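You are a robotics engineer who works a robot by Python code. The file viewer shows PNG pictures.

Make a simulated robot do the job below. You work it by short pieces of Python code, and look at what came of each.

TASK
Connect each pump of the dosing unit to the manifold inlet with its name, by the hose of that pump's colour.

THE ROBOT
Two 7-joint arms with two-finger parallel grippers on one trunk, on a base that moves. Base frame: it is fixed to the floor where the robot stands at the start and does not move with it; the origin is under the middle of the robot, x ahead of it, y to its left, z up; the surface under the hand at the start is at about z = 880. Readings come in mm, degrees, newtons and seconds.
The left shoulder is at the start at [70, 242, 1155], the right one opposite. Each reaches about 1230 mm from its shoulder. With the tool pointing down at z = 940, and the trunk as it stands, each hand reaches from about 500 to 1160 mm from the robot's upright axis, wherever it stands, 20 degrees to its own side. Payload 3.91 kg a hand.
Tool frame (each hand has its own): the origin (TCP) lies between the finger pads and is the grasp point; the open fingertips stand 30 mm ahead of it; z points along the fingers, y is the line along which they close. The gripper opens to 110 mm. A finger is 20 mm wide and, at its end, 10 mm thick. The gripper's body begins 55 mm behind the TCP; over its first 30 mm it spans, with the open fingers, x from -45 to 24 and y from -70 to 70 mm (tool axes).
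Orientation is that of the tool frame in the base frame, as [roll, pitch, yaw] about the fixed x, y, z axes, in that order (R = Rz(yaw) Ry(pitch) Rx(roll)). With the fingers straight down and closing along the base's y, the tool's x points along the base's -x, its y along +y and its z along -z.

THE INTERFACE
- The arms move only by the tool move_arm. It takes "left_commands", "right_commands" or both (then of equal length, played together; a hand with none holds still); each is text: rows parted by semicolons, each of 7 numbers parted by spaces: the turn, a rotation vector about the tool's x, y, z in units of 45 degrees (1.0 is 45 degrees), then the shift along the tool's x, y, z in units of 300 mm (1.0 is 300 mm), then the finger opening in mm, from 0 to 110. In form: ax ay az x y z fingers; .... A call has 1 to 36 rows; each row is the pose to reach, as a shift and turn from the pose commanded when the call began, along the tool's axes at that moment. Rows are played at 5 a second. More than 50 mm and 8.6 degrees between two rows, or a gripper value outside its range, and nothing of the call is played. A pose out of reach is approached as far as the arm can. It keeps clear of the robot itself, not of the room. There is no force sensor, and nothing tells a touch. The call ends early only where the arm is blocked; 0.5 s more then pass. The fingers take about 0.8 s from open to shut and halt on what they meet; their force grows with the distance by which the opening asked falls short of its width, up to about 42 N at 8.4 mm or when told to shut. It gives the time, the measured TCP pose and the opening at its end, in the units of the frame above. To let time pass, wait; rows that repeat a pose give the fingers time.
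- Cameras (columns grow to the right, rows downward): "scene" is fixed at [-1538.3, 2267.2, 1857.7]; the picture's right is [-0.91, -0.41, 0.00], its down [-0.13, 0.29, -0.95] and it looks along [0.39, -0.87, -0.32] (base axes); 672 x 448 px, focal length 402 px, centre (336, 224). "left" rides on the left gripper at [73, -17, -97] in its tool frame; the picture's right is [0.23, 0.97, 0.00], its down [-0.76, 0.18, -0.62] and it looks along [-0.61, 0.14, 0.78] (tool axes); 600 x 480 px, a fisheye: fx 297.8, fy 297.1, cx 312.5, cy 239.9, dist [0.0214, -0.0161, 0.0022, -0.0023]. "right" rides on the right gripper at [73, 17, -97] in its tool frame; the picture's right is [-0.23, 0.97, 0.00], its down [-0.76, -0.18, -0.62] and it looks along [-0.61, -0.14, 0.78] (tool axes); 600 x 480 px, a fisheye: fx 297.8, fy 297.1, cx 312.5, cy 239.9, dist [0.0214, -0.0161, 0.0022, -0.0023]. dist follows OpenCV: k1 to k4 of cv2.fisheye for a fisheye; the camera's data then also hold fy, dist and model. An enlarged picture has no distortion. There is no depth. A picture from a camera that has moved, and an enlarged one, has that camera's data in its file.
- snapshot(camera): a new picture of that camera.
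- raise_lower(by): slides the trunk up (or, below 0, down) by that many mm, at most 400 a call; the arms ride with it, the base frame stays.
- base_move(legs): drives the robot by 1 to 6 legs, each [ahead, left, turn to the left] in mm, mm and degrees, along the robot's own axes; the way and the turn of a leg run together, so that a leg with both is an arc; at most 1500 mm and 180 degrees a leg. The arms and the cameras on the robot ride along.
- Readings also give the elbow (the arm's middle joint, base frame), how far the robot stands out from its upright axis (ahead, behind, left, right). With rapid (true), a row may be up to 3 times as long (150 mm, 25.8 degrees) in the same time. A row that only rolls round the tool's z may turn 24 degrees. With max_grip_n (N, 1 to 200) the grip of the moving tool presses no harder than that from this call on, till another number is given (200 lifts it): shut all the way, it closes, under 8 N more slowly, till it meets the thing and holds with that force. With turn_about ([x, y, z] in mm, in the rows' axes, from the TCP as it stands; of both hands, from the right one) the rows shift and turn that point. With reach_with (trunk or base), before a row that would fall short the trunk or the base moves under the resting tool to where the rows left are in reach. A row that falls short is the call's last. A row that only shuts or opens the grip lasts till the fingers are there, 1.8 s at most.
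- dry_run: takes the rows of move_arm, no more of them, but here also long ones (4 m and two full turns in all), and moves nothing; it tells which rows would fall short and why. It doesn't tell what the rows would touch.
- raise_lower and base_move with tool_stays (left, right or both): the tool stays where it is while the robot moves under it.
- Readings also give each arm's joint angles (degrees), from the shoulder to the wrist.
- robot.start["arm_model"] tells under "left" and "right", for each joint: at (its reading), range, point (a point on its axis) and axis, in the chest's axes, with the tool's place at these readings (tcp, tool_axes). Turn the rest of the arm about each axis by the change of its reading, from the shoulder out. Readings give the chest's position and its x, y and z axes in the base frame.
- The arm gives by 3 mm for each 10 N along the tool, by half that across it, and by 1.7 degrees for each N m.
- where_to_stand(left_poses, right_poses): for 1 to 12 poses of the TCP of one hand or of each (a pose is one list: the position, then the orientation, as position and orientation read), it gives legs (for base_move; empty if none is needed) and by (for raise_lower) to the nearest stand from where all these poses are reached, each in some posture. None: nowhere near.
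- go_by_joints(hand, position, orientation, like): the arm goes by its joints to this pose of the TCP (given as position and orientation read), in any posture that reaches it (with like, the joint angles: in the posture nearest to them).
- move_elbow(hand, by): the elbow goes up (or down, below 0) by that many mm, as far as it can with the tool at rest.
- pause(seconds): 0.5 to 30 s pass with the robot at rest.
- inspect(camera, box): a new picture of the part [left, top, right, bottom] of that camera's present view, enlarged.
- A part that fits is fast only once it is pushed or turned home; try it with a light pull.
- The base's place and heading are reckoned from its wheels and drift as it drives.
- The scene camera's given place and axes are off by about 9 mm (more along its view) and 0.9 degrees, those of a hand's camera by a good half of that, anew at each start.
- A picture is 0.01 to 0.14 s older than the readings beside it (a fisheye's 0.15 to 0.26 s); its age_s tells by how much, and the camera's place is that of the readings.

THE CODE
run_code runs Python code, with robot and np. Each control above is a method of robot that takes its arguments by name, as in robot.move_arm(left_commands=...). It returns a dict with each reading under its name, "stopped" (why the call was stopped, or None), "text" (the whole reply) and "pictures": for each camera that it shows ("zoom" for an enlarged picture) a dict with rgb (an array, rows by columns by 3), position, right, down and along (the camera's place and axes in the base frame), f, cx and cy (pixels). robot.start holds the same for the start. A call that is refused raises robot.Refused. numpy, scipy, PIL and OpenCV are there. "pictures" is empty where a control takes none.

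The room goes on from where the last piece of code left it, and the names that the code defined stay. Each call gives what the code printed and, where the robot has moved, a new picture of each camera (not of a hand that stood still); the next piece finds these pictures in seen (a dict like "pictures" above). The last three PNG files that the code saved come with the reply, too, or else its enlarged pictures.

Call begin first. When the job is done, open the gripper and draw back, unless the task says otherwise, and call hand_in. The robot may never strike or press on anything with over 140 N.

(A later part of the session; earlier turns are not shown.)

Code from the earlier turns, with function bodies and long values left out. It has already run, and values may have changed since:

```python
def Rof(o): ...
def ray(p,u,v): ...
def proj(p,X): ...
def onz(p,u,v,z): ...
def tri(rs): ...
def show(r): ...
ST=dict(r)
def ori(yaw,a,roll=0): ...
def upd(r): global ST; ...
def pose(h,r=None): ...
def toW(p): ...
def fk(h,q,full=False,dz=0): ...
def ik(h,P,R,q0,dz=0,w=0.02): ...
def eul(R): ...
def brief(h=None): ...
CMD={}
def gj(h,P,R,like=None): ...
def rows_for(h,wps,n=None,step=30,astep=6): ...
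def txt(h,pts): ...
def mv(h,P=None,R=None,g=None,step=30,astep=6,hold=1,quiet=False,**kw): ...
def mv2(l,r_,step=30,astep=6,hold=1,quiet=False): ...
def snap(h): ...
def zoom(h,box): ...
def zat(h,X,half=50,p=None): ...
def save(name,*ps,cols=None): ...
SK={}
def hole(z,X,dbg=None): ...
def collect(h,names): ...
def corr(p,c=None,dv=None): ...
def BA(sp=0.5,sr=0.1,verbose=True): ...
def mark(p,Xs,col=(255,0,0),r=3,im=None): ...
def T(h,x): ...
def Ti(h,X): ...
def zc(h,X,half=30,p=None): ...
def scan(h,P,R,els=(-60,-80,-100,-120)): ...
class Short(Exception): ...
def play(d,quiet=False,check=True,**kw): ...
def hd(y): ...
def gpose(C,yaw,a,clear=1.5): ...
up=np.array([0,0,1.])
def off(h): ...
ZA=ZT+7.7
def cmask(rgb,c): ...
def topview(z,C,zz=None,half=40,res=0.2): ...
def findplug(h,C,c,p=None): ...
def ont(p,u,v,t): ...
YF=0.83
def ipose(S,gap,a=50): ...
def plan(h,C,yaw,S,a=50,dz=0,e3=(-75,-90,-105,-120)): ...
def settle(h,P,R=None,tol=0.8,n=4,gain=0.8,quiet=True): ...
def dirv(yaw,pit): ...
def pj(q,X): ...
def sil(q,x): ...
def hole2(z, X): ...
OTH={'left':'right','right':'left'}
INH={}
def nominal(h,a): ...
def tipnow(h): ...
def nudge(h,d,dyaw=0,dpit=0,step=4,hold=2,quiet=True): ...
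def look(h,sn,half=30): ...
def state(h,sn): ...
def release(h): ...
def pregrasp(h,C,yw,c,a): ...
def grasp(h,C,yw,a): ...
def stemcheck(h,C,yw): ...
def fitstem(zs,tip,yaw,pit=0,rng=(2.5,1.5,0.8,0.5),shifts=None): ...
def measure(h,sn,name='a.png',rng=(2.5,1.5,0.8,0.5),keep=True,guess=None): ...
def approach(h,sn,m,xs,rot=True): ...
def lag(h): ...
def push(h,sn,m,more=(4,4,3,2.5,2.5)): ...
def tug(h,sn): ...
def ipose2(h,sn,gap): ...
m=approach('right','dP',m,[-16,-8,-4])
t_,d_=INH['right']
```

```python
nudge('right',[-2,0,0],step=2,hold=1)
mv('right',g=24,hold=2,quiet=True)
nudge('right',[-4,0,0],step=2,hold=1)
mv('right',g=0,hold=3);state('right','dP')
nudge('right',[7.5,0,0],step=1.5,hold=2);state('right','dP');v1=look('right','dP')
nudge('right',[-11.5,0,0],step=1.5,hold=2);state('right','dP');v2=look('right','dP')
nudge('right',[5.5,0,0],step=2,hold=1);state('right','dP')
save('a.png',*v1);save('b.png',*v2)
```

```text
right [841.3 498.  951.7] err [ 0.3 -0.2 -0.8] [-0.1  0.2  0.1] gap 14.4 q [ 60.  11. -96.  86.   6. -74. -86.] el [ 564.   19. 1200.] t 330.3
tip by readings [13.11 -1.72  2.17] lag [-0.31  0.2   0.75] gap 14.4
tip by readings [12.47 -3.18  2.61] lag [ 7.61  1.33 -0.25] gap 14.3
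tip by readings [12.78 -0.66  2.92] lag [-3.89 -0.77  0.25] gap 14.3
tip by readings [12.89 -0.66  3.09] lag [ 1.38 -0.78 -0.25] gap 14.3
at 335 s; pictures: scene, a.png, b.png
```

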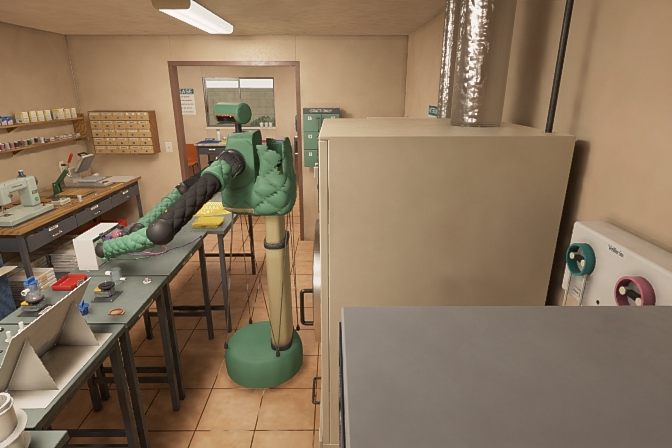

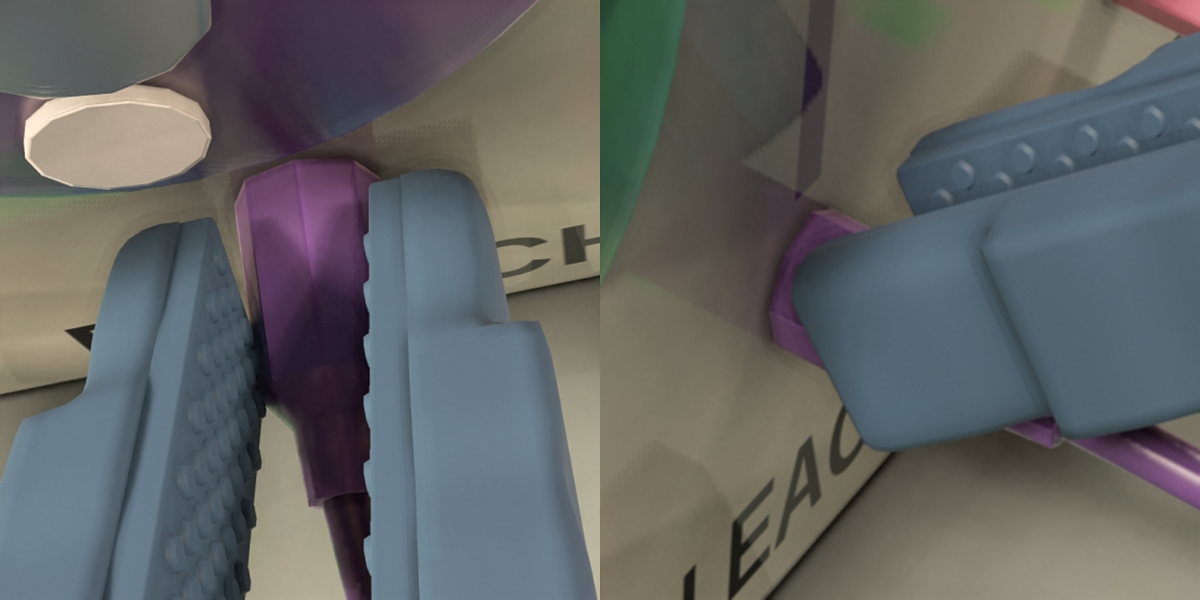

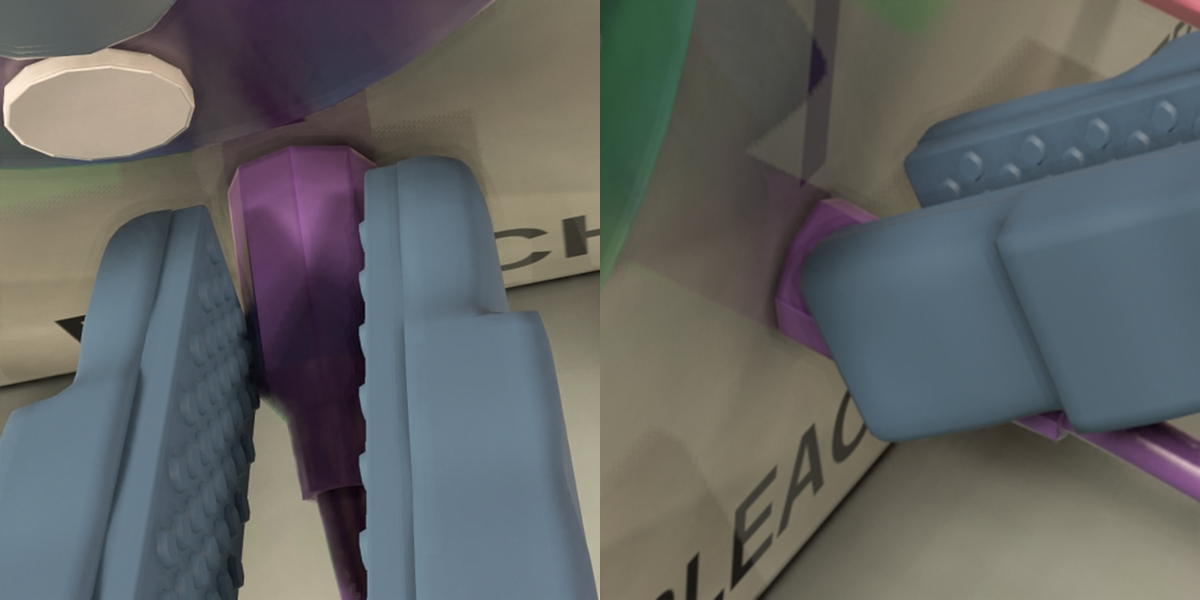

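```python
release('right')
save('b.png',zc('left',SK['dP']-15*hd(YF),30))
mv('left',[730,760,1150],ori(-80,58),hold=0)
mv('right',[600,220,1170],ori(5,38),g=100,hold=2)
```

```text
right [ 785.8  497.3 1025. ] err [ 1.3 -0.2  1.4] [-0.2  0.1  0.1] gap 34.2 q [ 63.  13. -95.  98.   8. -84. -86.] el [ 575.    2. 1221.] t 338.8
left [ 729.2  759.4 1149. ] err [-0.8 -0.6 -1. ] [-0.3 -0.1  0.2] gap 99.9 q [ 51.  75. -67. 101. -43.  54. -83.] el [ 233. 1084. 1373.] t 340.7
right [ 599.9  222.3 1170.1] err [-0.1  2.3  0.1] [-0.2 -0.2 -0.1] gap 99.8 q [ 68.  48. -89. 141.  30. -90. -93.] el [ 462. -291. 1323.] t 344.2
at 344 s; pictures: scene, right, left, b.png
```

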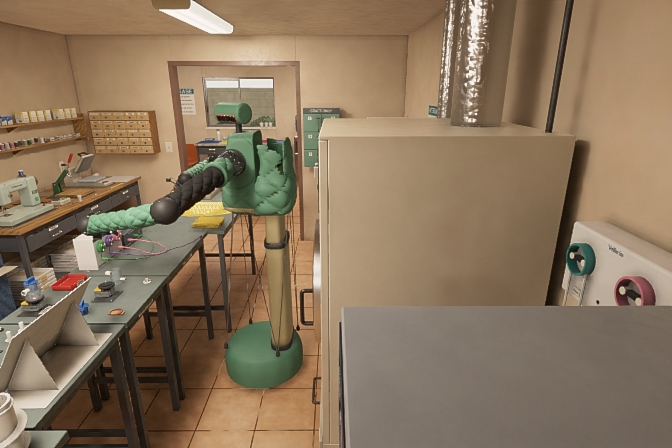

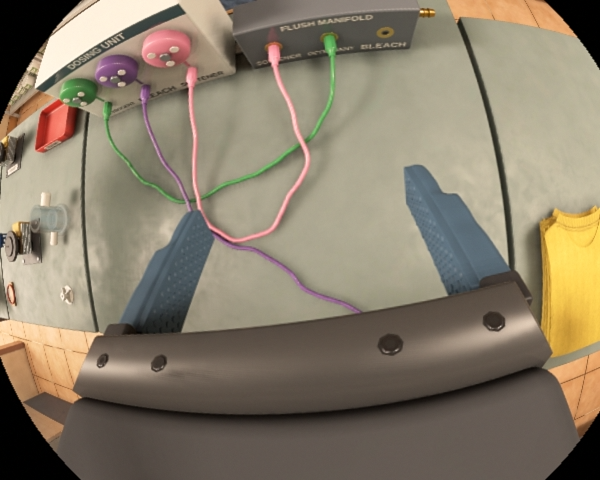

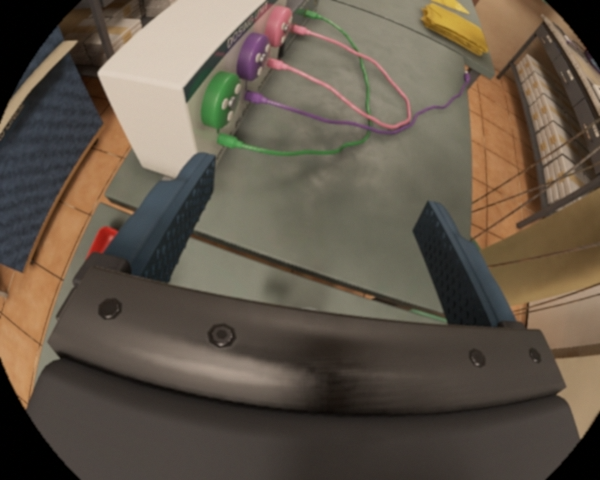

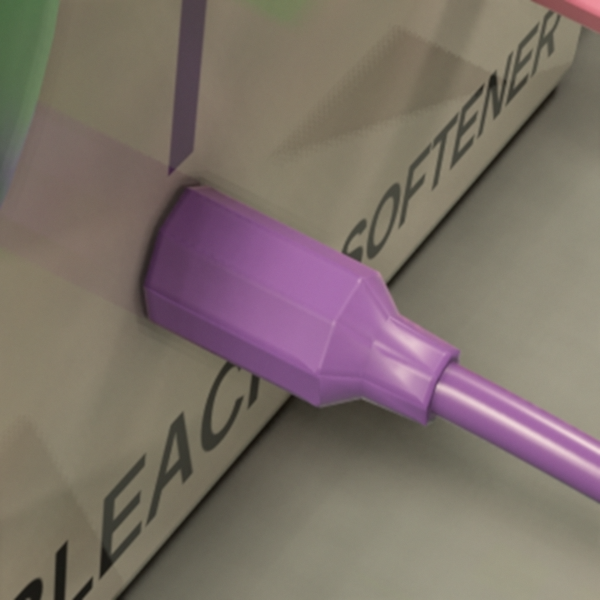

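```python
pl=snap('left');C0=onz(corr(pl),466,75,ZA);print(C0)
a=zc('left',C0,25,pl)
mv('right',[680,80,1170],ori(0,48),quiet=True)
gj('right',[700,-130,1150],ori(90,50),like=[62,75,-75,98,-48,60,-82])
gj('left',[680,420,1170],ori(-40,55),like=[84,50,-110,128,15,-43,-105])
pr=snap('right');b=zc('right',C0,40,pr);c=zc('right',[620,400,885],40,pr)
save('a.png',a,b,c)
```

```text
[469.5   89.47 890.2 ]
right [ 700.7 -130.3 1149.9] z [-0.    0.77 -0.64] y [1. 0. 0.] gap 99.8 q [58.7, 77.9, -74.3, 101.2, -47.6, 63.0, -85.6] el [ 233. -436. 1396.]
t 351.0 stopped None
left [ 680.2  420.2 1170.4] z [ 0.63 -0.53 -0.57] y [-0.64 -0.77 -0.  ] gap 99.9 q [85.9, 54.0, -110.8, 131.9, 16.4, -41.1, -106.8] el [ 439.  986. 1432.]
t 354.9 stopped None
at 355 s; pictures: scene, right, left, a.png
```

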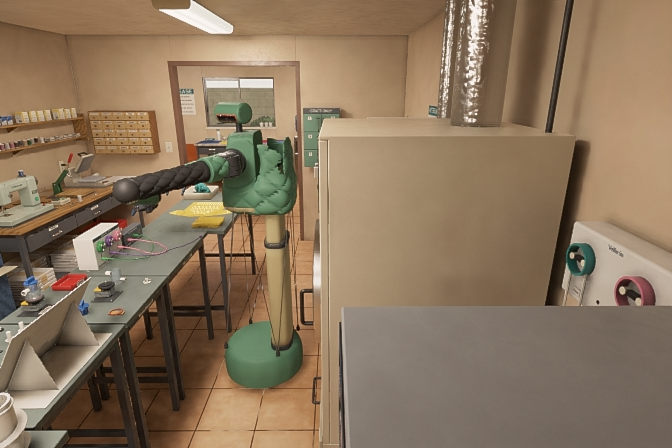

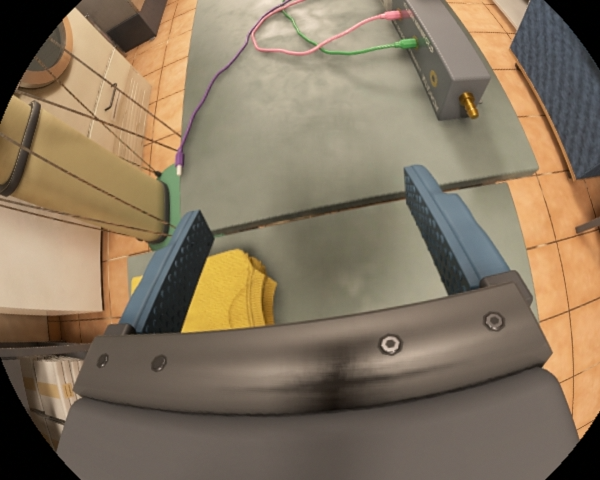

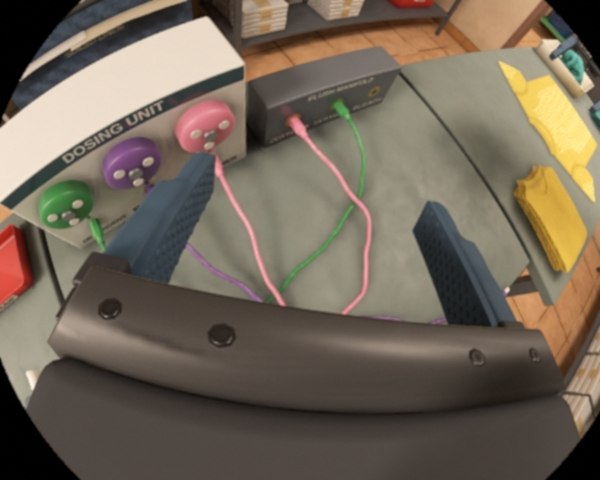

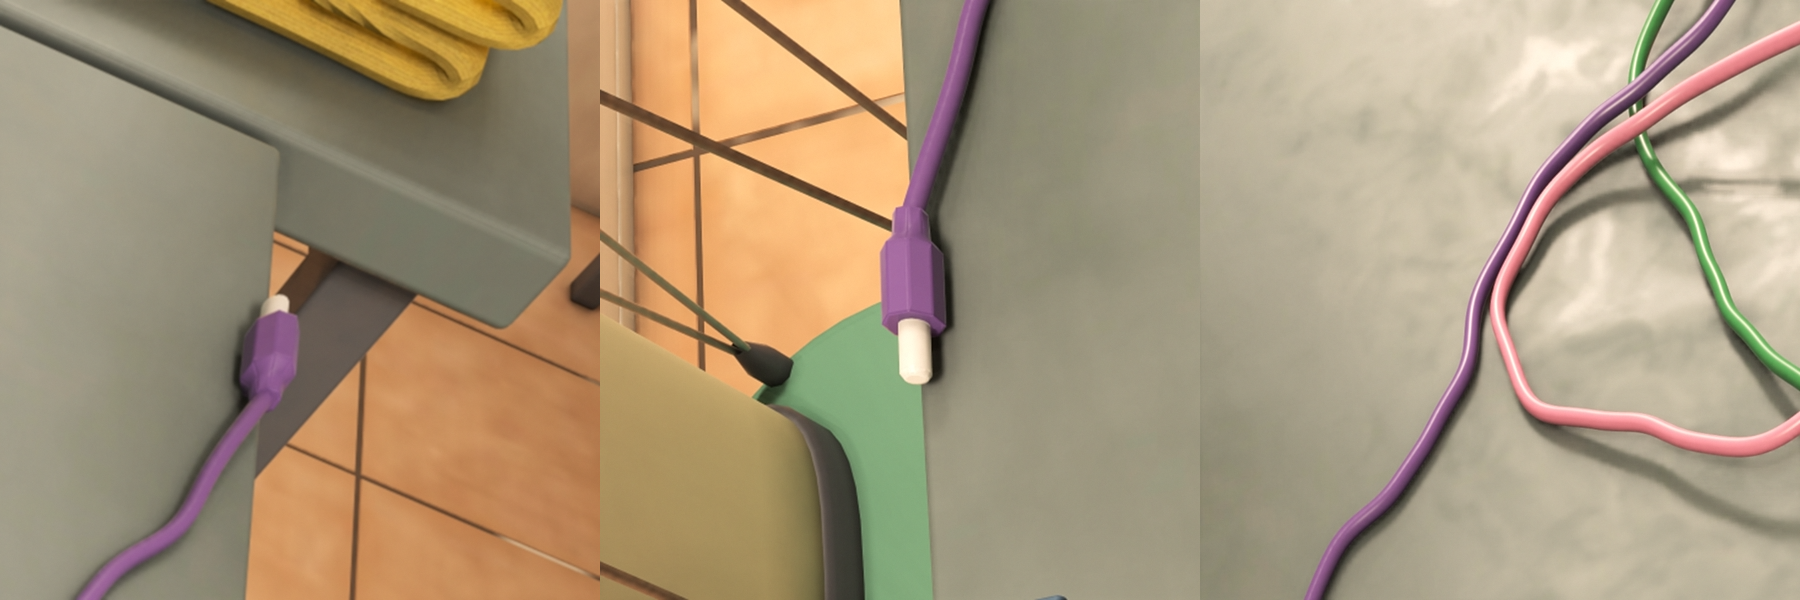

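```python
C,yw,im0=findplug('right',onz(corr(pr),180,158,ZA),'P',pr);print(C,yw)
if not -130<yw<-60: yw=-96
AL_=55
plan('left',C,yw,SK['mP'],a=AL_,e3=(-120,))
Pg,Rg=gpose(C-6*hd(yw),yw,AL_)
mv('left',[560,240,1090],ori(-65,AL_),hold=0,astep=5)
mv('left',Pg-30*hd(yw)+90*up,Rg,g=60,hold=2,astep=5)
C,yw,im=findplug('left',C,'P');print(C,yw)
x=stemcheck('left',C,yw)
save('a.png',im0,im)
```

```text
[464.25 103.15 890.2 ] -93.70353297989985
-120 ins [  66.    5. -105.   81.   10.  -74.  -77.] 0.0 [ 586.  574. 1239.] | mid [ -3. -48. -79.] [-12. -32. -88.] | pick [  73.   15. -129.  111.  -18.  -15.  -98.] 0.0 [ 597.  677. 1299.] maxerr 0.0
-120 ins [  75.    1. -118.   81. -162.   72.  114.] 0.0 [ 614.  543. 1312.] | mid [-162.   55.   -5.] [-157.   36.   25.] | pick [  63.   22. -116.  111. -156.   16.   31.] 0.0 [ 545.  733. 1221.] maxerr 50.1
left [ 562.6  239.  1091.2] err [ 2.6 -1.   1.2] [0.3 0.1 0.3] gap 99.9 q [  78.   35. -114.  130.    9.  -38. -112.] el [ 543.  858. 1357.] t 357.0
left [467.2 155.6 999.3] err [-0.5 -0.1 -0.1] [0.  0.2 0.1] gap 60.1 q [  78.   22. -124.  121.    6.  -18. -121.] el [ 591.  741. 1339.] t 359.1
[466.13 117.84 890.2 ] 101.78345779939659
stem [464.03 145.95 898.69  89.8    3.01  -1.9   -0.7    3.14] 0.04 centre [469.54 119.52 898.69]
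at 359 s; pictures: scene, left, a.png
```

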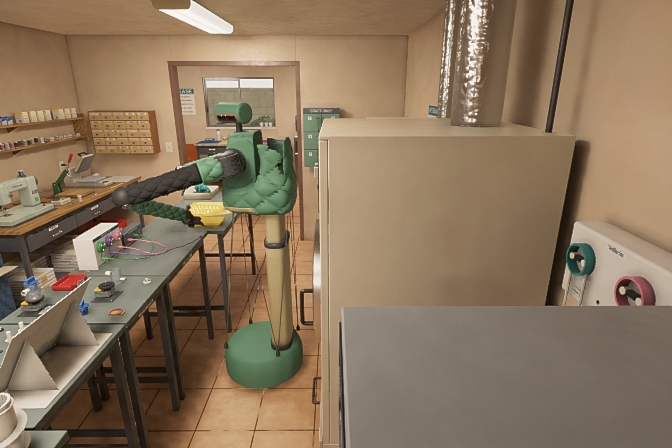

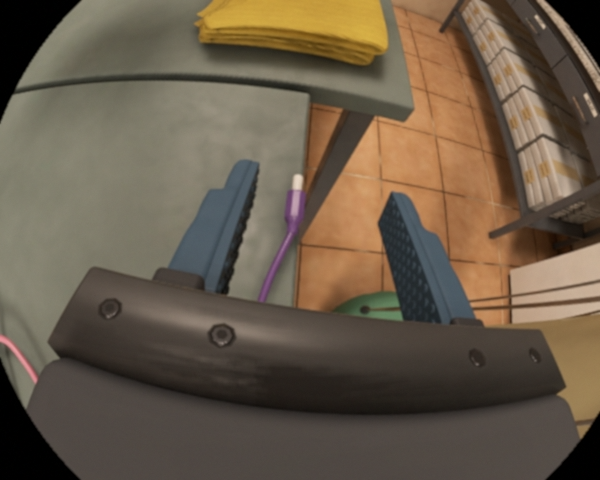

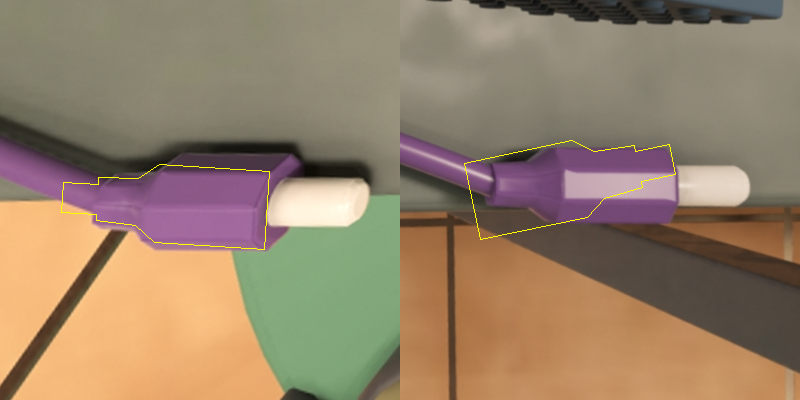

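```python
def stemcheck(h,C,yw,name='a.png'):
    tip0=C+27*hd(yw);x,e,ims=fitstem([zc(h,tip0+[0,10,0],45),zc(OTH[h],tip0,22)],tip0,yw,rng=(4,3,2,1,.6));print('stem',x,round(e,2),'centre',x[:3]-27*hd(x[3]));save(name,*ims);return x
C=np.array([467.1,100.2,ZA]);yw=-90.5
x=stemcheck('left',C,yw)
Pg,Rg=gpose(C-6*hd(yw),yw,AL_)
mv('left',Pg+[0,0,40],Rg,g=38,step=15,hold=1)
mv('left',Pg+[0,0,16]+off('left')*[1,1,0],Rg,step=6,hold=2)
x=stemcheck('left',C,yw,'b.png')
```

```text
stem [466.14  73.79 889.54 -90.16   0.91  -2.15   0.12   0.1 ] 0.02 centre [466.21 100.79 889.54]
left [466.8 122.9 949.6] err [-0.5  0.1  0.2] [0.3 0.2 0.2] gap 38.1 q [  71.   19. -122.  116.    5.  -20. -121.] el [ 579.  718. 1276.] t 360.2
left [467.3 123.5 925.7] err [-0.4  0.8  0.3] [0.3 0.2 0.2] gap 38.1 q [  69.   19. -122.  114.    3.  -19. -121.] el [ 575.  717. 1261.] t 361.7
stem [466.13  73.62 890.75 -90.24  -0.05  -1.01   0.17   0.1 ] 0.01 centre [466.24 100.62 890.75]
at 362 s; pictures: scene, left, a.png, b.png
```

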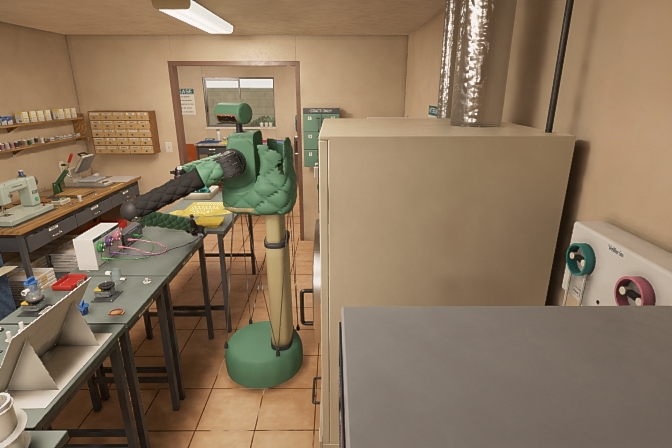

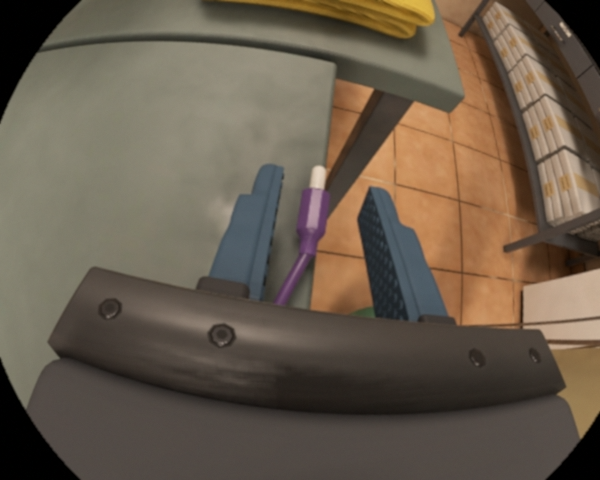

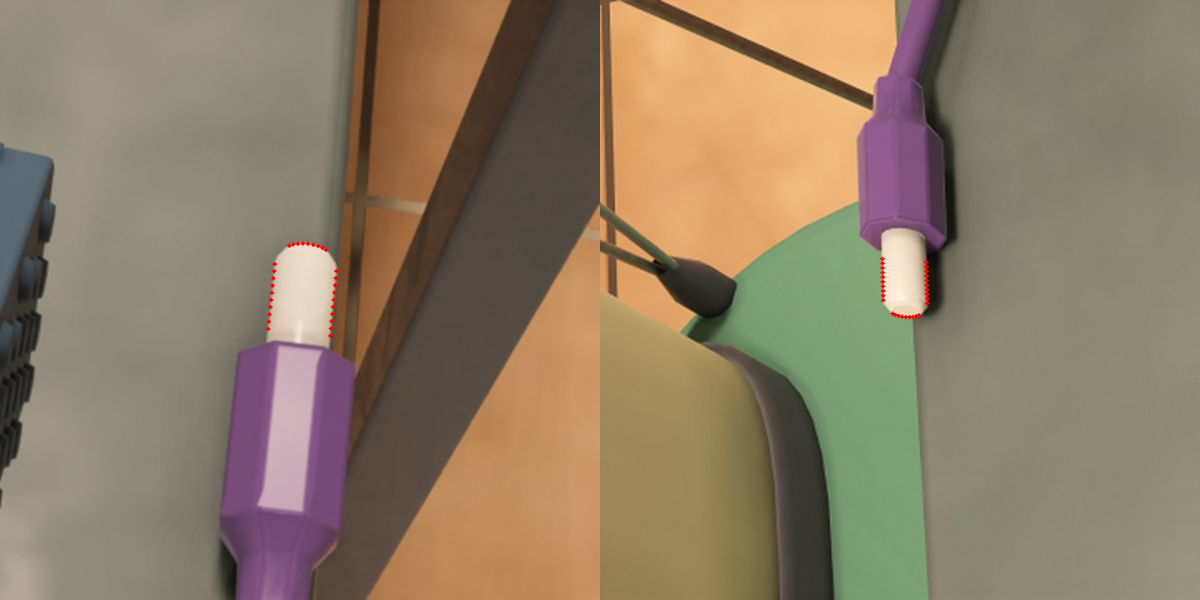

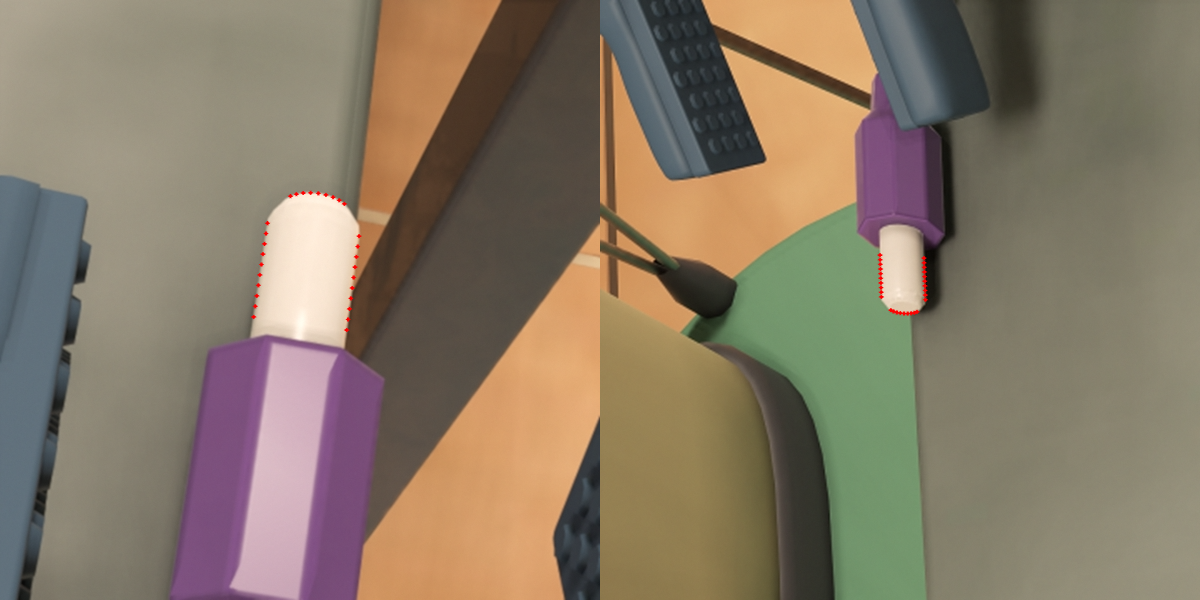

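```python
C=np.array([467.6,101.8,ZA]);yw=-90.2
grasp('left',C,yw,AL_)
assert 12.5<ST['left_finger_gap']<16
mv('left',CMD['left'][0]+[20,10,50],step=12,hold=0)
Pi,Ri=ipose(SK['mP'],30,AL_)
mv('left',[560,140,1040],ori(-70,AL_),step=14,astep=4,hold=0)
mv('left',[680,115,1080],ori(-35,AL_),step=14,astep=4,hold=0)
mv('left',[785,117,1030],Ri,step=14,astep=4,hold=0)
mv('left',Pi,Ri,step=10,hold=2)
mv('right',[780,-70,1070],ori(78,62),step=25,quiet=True)
mv('right',[800,-25,995],ori(72,70),step=20,hold=3)
m=measure('left','mP',rng=(4,3,2,1,.6),guess=[-30,0,0])
```

```text
left [468.9 123.3 909.2] err [0.8 0.3 0.1] [ 0.4  0.2 -0.2] gap 38.1 q [  67.   19. -122.  112.    2.  -18. -122.] el [ 567.  716. 1248.] t 363.2
settled left [ 0.52 -0.16 -0.1 ]
left [468.5 123.9 909.7] err [1.4 0.4 0.4] [ 0.2  0.3 -0.3] gap 13.9 q [  66.   20. -121.  112.    4.  -19. -125.] el [ 566.  720. 1242.] t 365.6
left [485.3 134.2 960.2] err [-1.8  0.7  0.9] [-0.2  0.3  0.3] gap 13.9 q [  72.   21. -121.  116.    7.  -19. -123.] el [ 580.  733. 1291.] t 367.3
left [ 560.6  139.4 1039.5] err [ 0.6 -0.6 -0.5] [ 0.3 -0.2  0. ] gap 14.0 q [  72.   24. -111.  120.   10.  -36. -116.] el [ 572.  762. 1300.] t 369.3
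left [ 680.6  114.8 1080.2] err [ 0.6 -0.2  0.2] [ 0.2 -0.2  0.1] gap 13.9 q [  68.   18. -100.  113.    9.  -65. -101.] el [ 577.  702. 1264.] t 371.7
left [ 783.5  117.6 1029.5] err [-1.5  0.6 -0.5] [ 0.2  0.  -0. ] gap 13.7 q [ 61.   9. -94.  95.   6. -86. -86.] el [ 570.  616. 1209.] t 374.0
left [802.1 118.9 949.8] err [ 1.   2.1 -1.5] [ 0.2  0.  -0.2] gap 13.7 q [ 58.   7. -96.  86.   2. -79. -84.] el [ 556.  602. 1179.] t 376.3
right [799.4 -27.1 997.1] err [-0.6 -2.1  2.1] [-0.   0.2 -0.1] gap 99.8 q [ 42.  61. -67.  88. -30.  42. -99.] el [ 309. -374. 1259.] t 380.5
hole shifts [-0.    0.26 -0.9 ] [ 0.02 -1.1   0.07] | tip rel hole [-28.87   1.32  -1.85] yaw 0.0 pitch 0.3 slack 0.57 res 0.00 dr [ 0.21 -0.19]
at 381 s; pictures: scene, right, left, a.png
```

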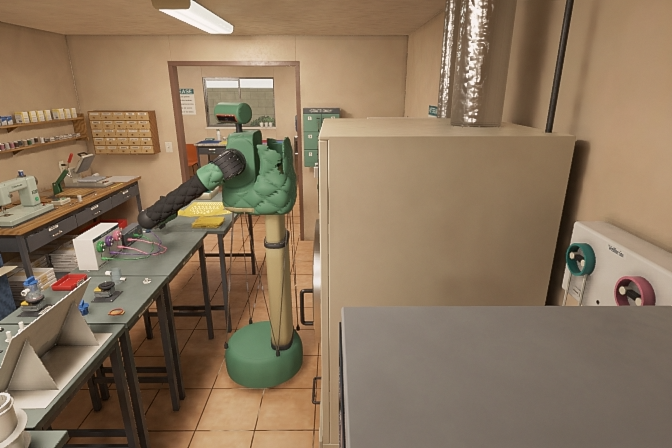

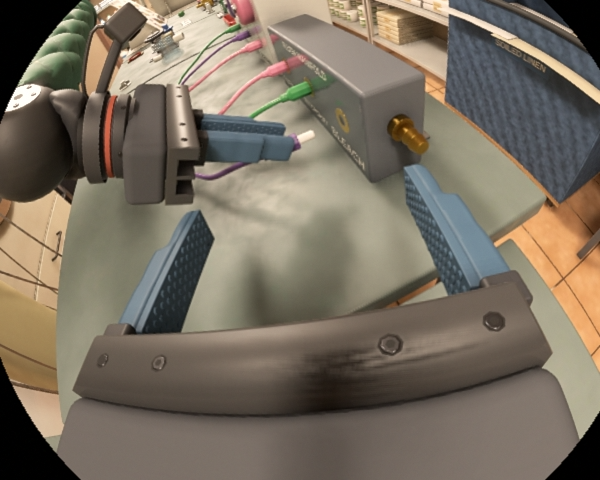

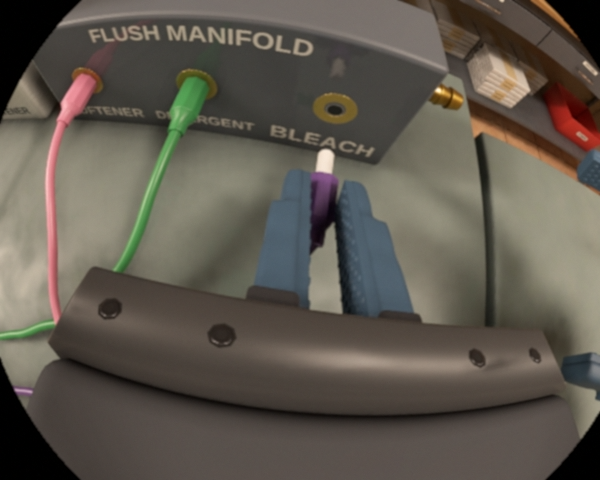

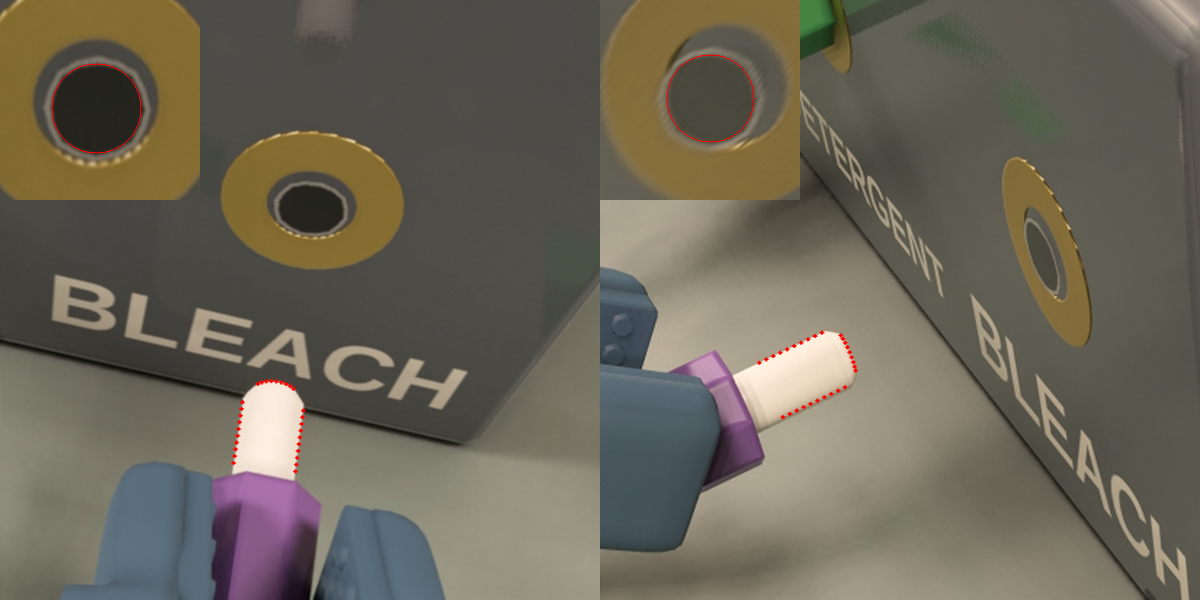

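```python
m=approach('left','mP',m,[-15,-8,-3.5])
```

```text
hole shifts [-0.01  0.65 -0.25] [ 0.02 -1.64  0.26] | tip rel hole [-15.77  -1.91  -0.12] yaw 0.0 pitch 0.4 slack 0.37 res 0.01 dr [ 0.16 -0.17]
hole shifts [-0.02  1.22  0.02] [ 0.02 -1.22  0.11] | tip rel hole [-7.77  0.57  1.55] yaw -0.0 pitch 0.5 slack 0.26 res 0.01 dr [ 0.18 -0.18]
hole shifts [-0.01  0.84  1.28] [ 0.02 -1.28  0.3 ] | tip rel hole [-2.27 -0.69  0.07] yaw 0.0 pitch 0.4 slack 0.11 res 0.00 dr [ 0.12 -0.17]
at 384 s; pictures: scene, left, a.png, b.png, c.png
```

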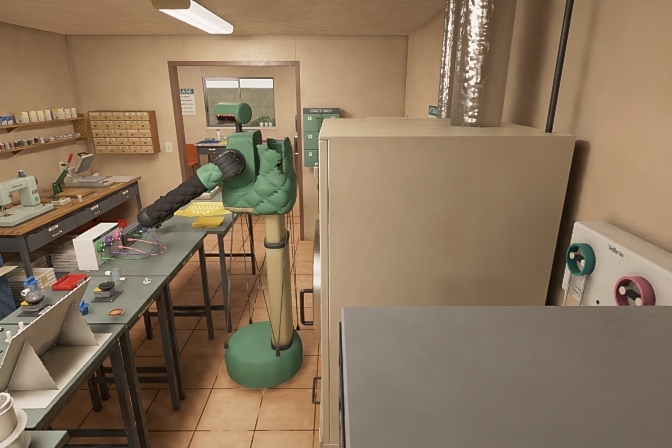

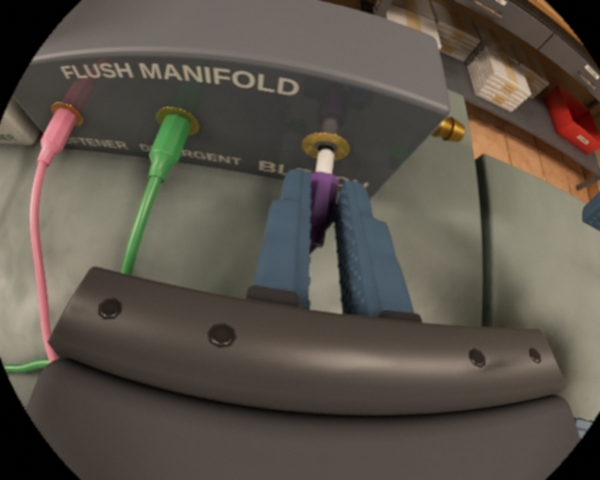

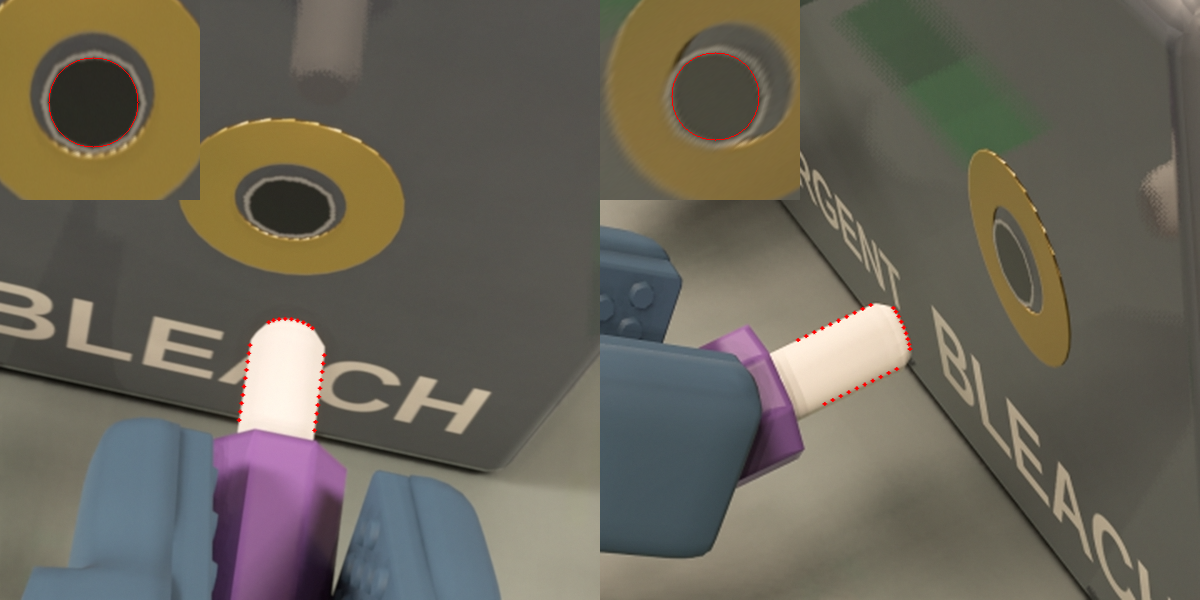

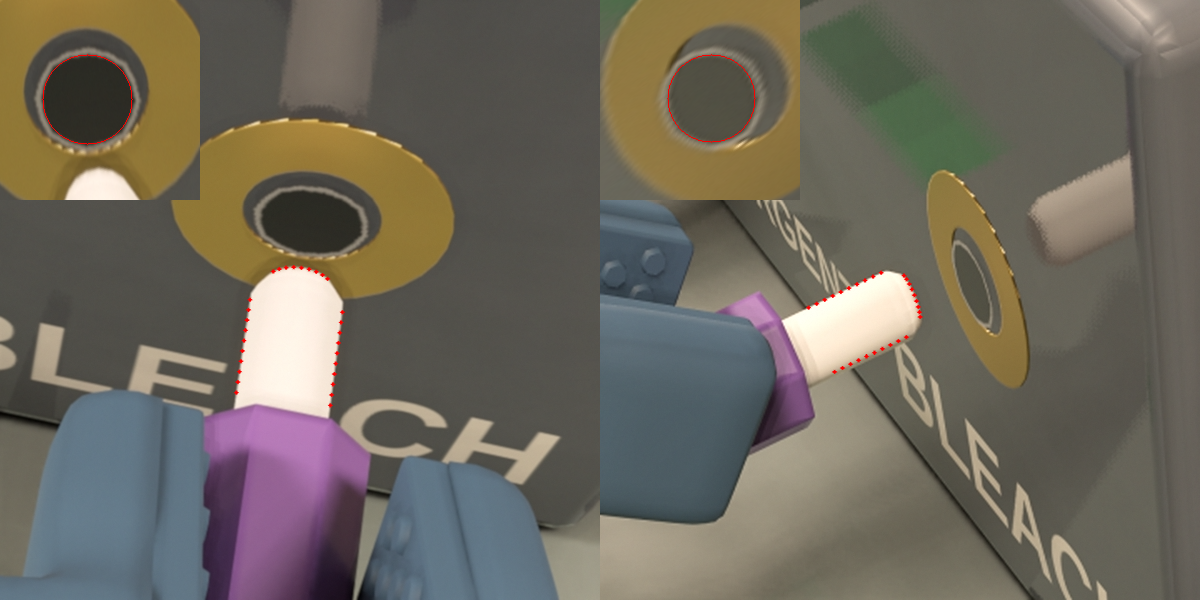

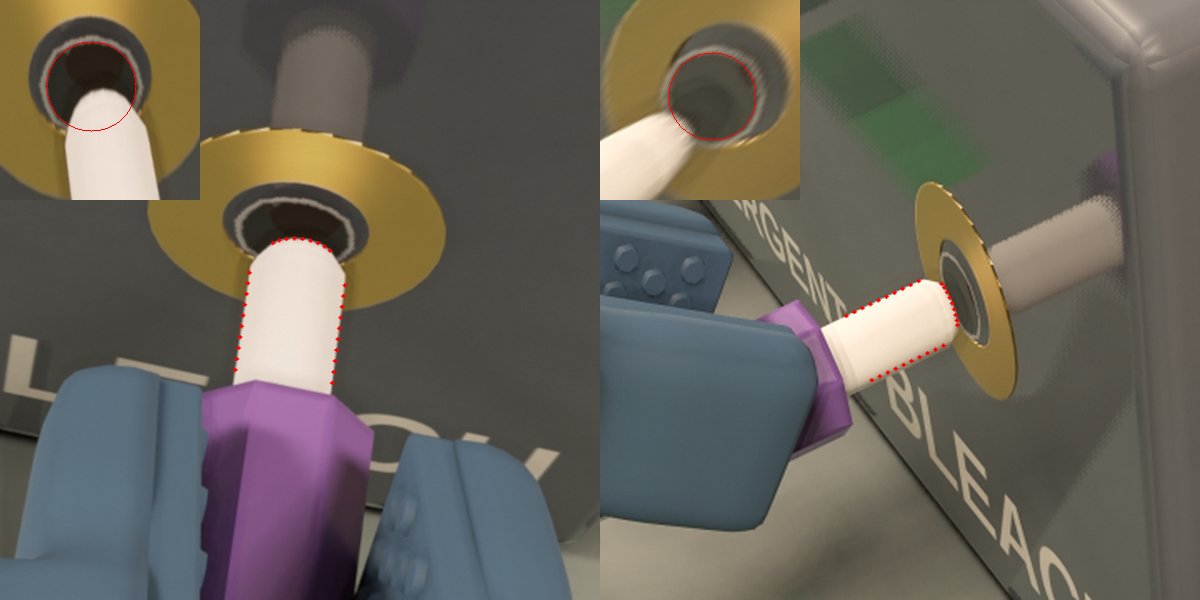

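```python
push('left','mP',m)
```

```text
tip by readings [3.28 2.05 1.05] lag [-0.73 -1.46 -0.29] gap 14.3
tip by readings [4.92 1.55 1.31] lag [ 1.96 -0.6  -0.99] gap 14.2
tip by readings [10.07  0.13  0.99] lag [ 0.88  0.82 -0.49] gap 14.2
tip by readings [10.51  1.79  1.21] lag [ 4.38 -0.93 -0.89] gap 14.2
tip by readings [12.74  0.9   1.03] lag [ 5.08  0.05 -0.89] gap 14.2
tip by readings [15.86  0.88  0.32] lag [ 4.49  0.08 -0.09] gap 14.2
tip by readings [15.24  1.04 -0.17] lag [ 7.57 -0.09  0.31] gap 14.2
at 390 s; pictures: scene, left, a.png, b.png
```

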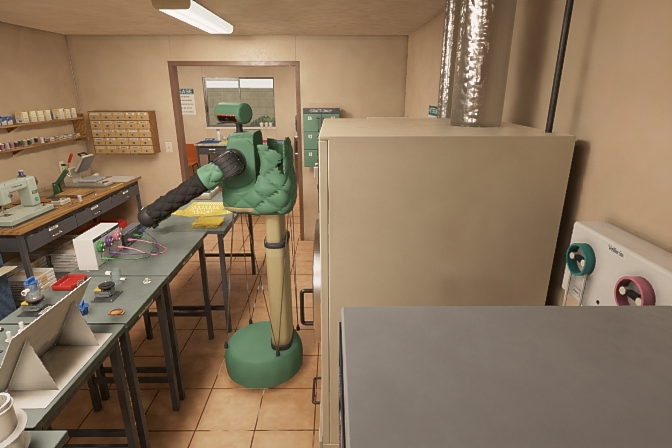

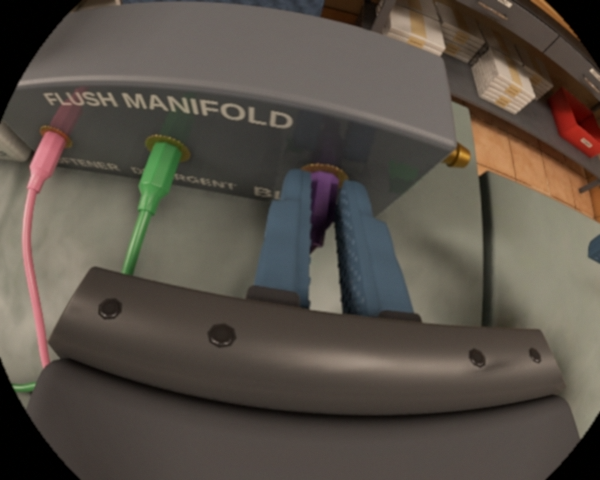

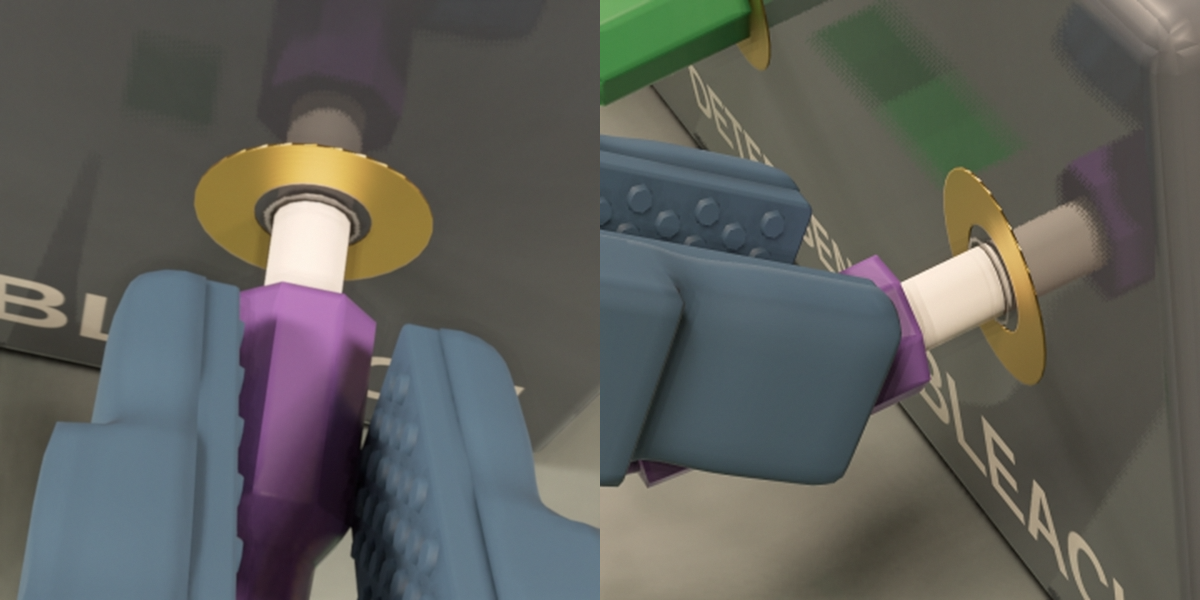

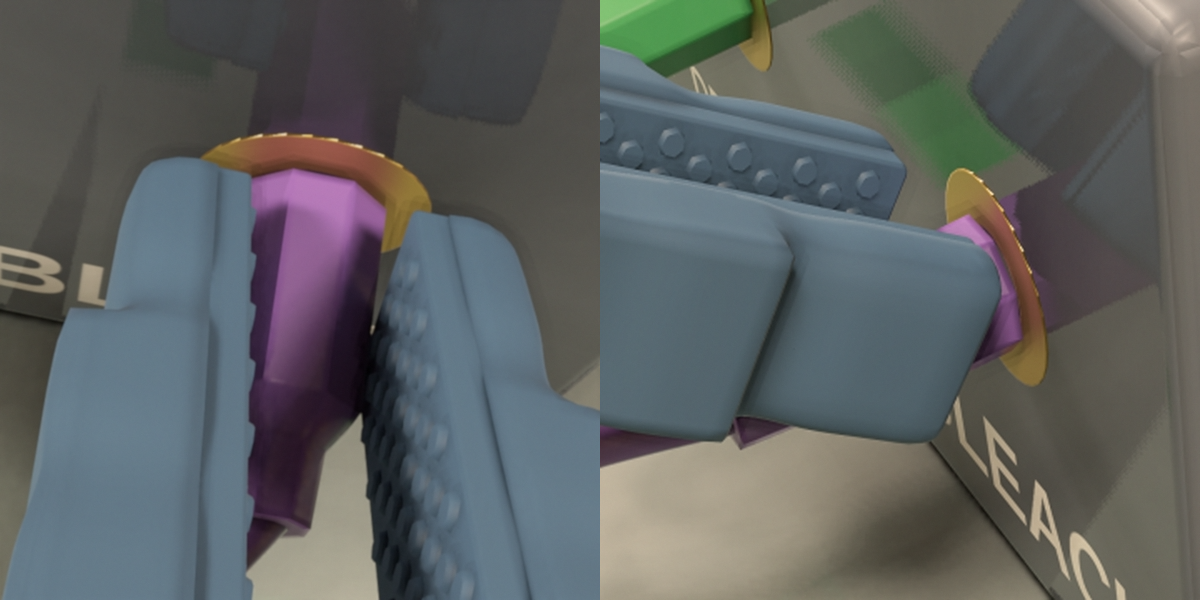

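```python
if tug('left','mP'):
    release('left')
    b=zc('right',SK['mP']-15*hd(YF),30)
    mv('left',[700,330,1150],ori(0,55),g=110,hold=0)
    mv('left',[640,520,1170],ori(0,50),hold=2)
    pr=snap('right')
    save('b.png',b,zc('right',SK['mG']-15*hd(YF),25,pr),zc('right',SK['mK']-15*hd(YF),22,pr))
```

```text
tip by readings [16.04  0.86  0.24] lag [-4.03 -0.28  0.61] gap 14.2
moved under pull 0.53
tip by readings [16.06  0.87  0.1 ] lag [ 1.29 -0.19  0.31] gap 14.2
left [ 788.3  117.7 1022.1] err [-0.5  0.5 -0.1] [ 0.1  0.2 -0.1] gap 34.1 q [ 61.   8. -94.  94.   6. -85. -86.] el [ 565.  613. 1206.] t 396.8
left [ 699.9  329.2 1149.5] err [-0.1 -0.8 -0.5] [ 0.1 -0.1 -0.1] gap 110.0 q [ 66.  33. -91. 126.  10. -93. -89.] el [ 524.  835. 1277.] t 399.3
left [ 642.1  516.7 1172.1] err [ 2.1 -3.3  2.1] [ 0.1 -0.  -0. ] gap 110.0 q [ 66.  58. -90. 140.  16. -82. -93.] el [ 387. 1011. 1341.] t 401.3
at 401 s; pictures: scene, left, a.png, b.png
```

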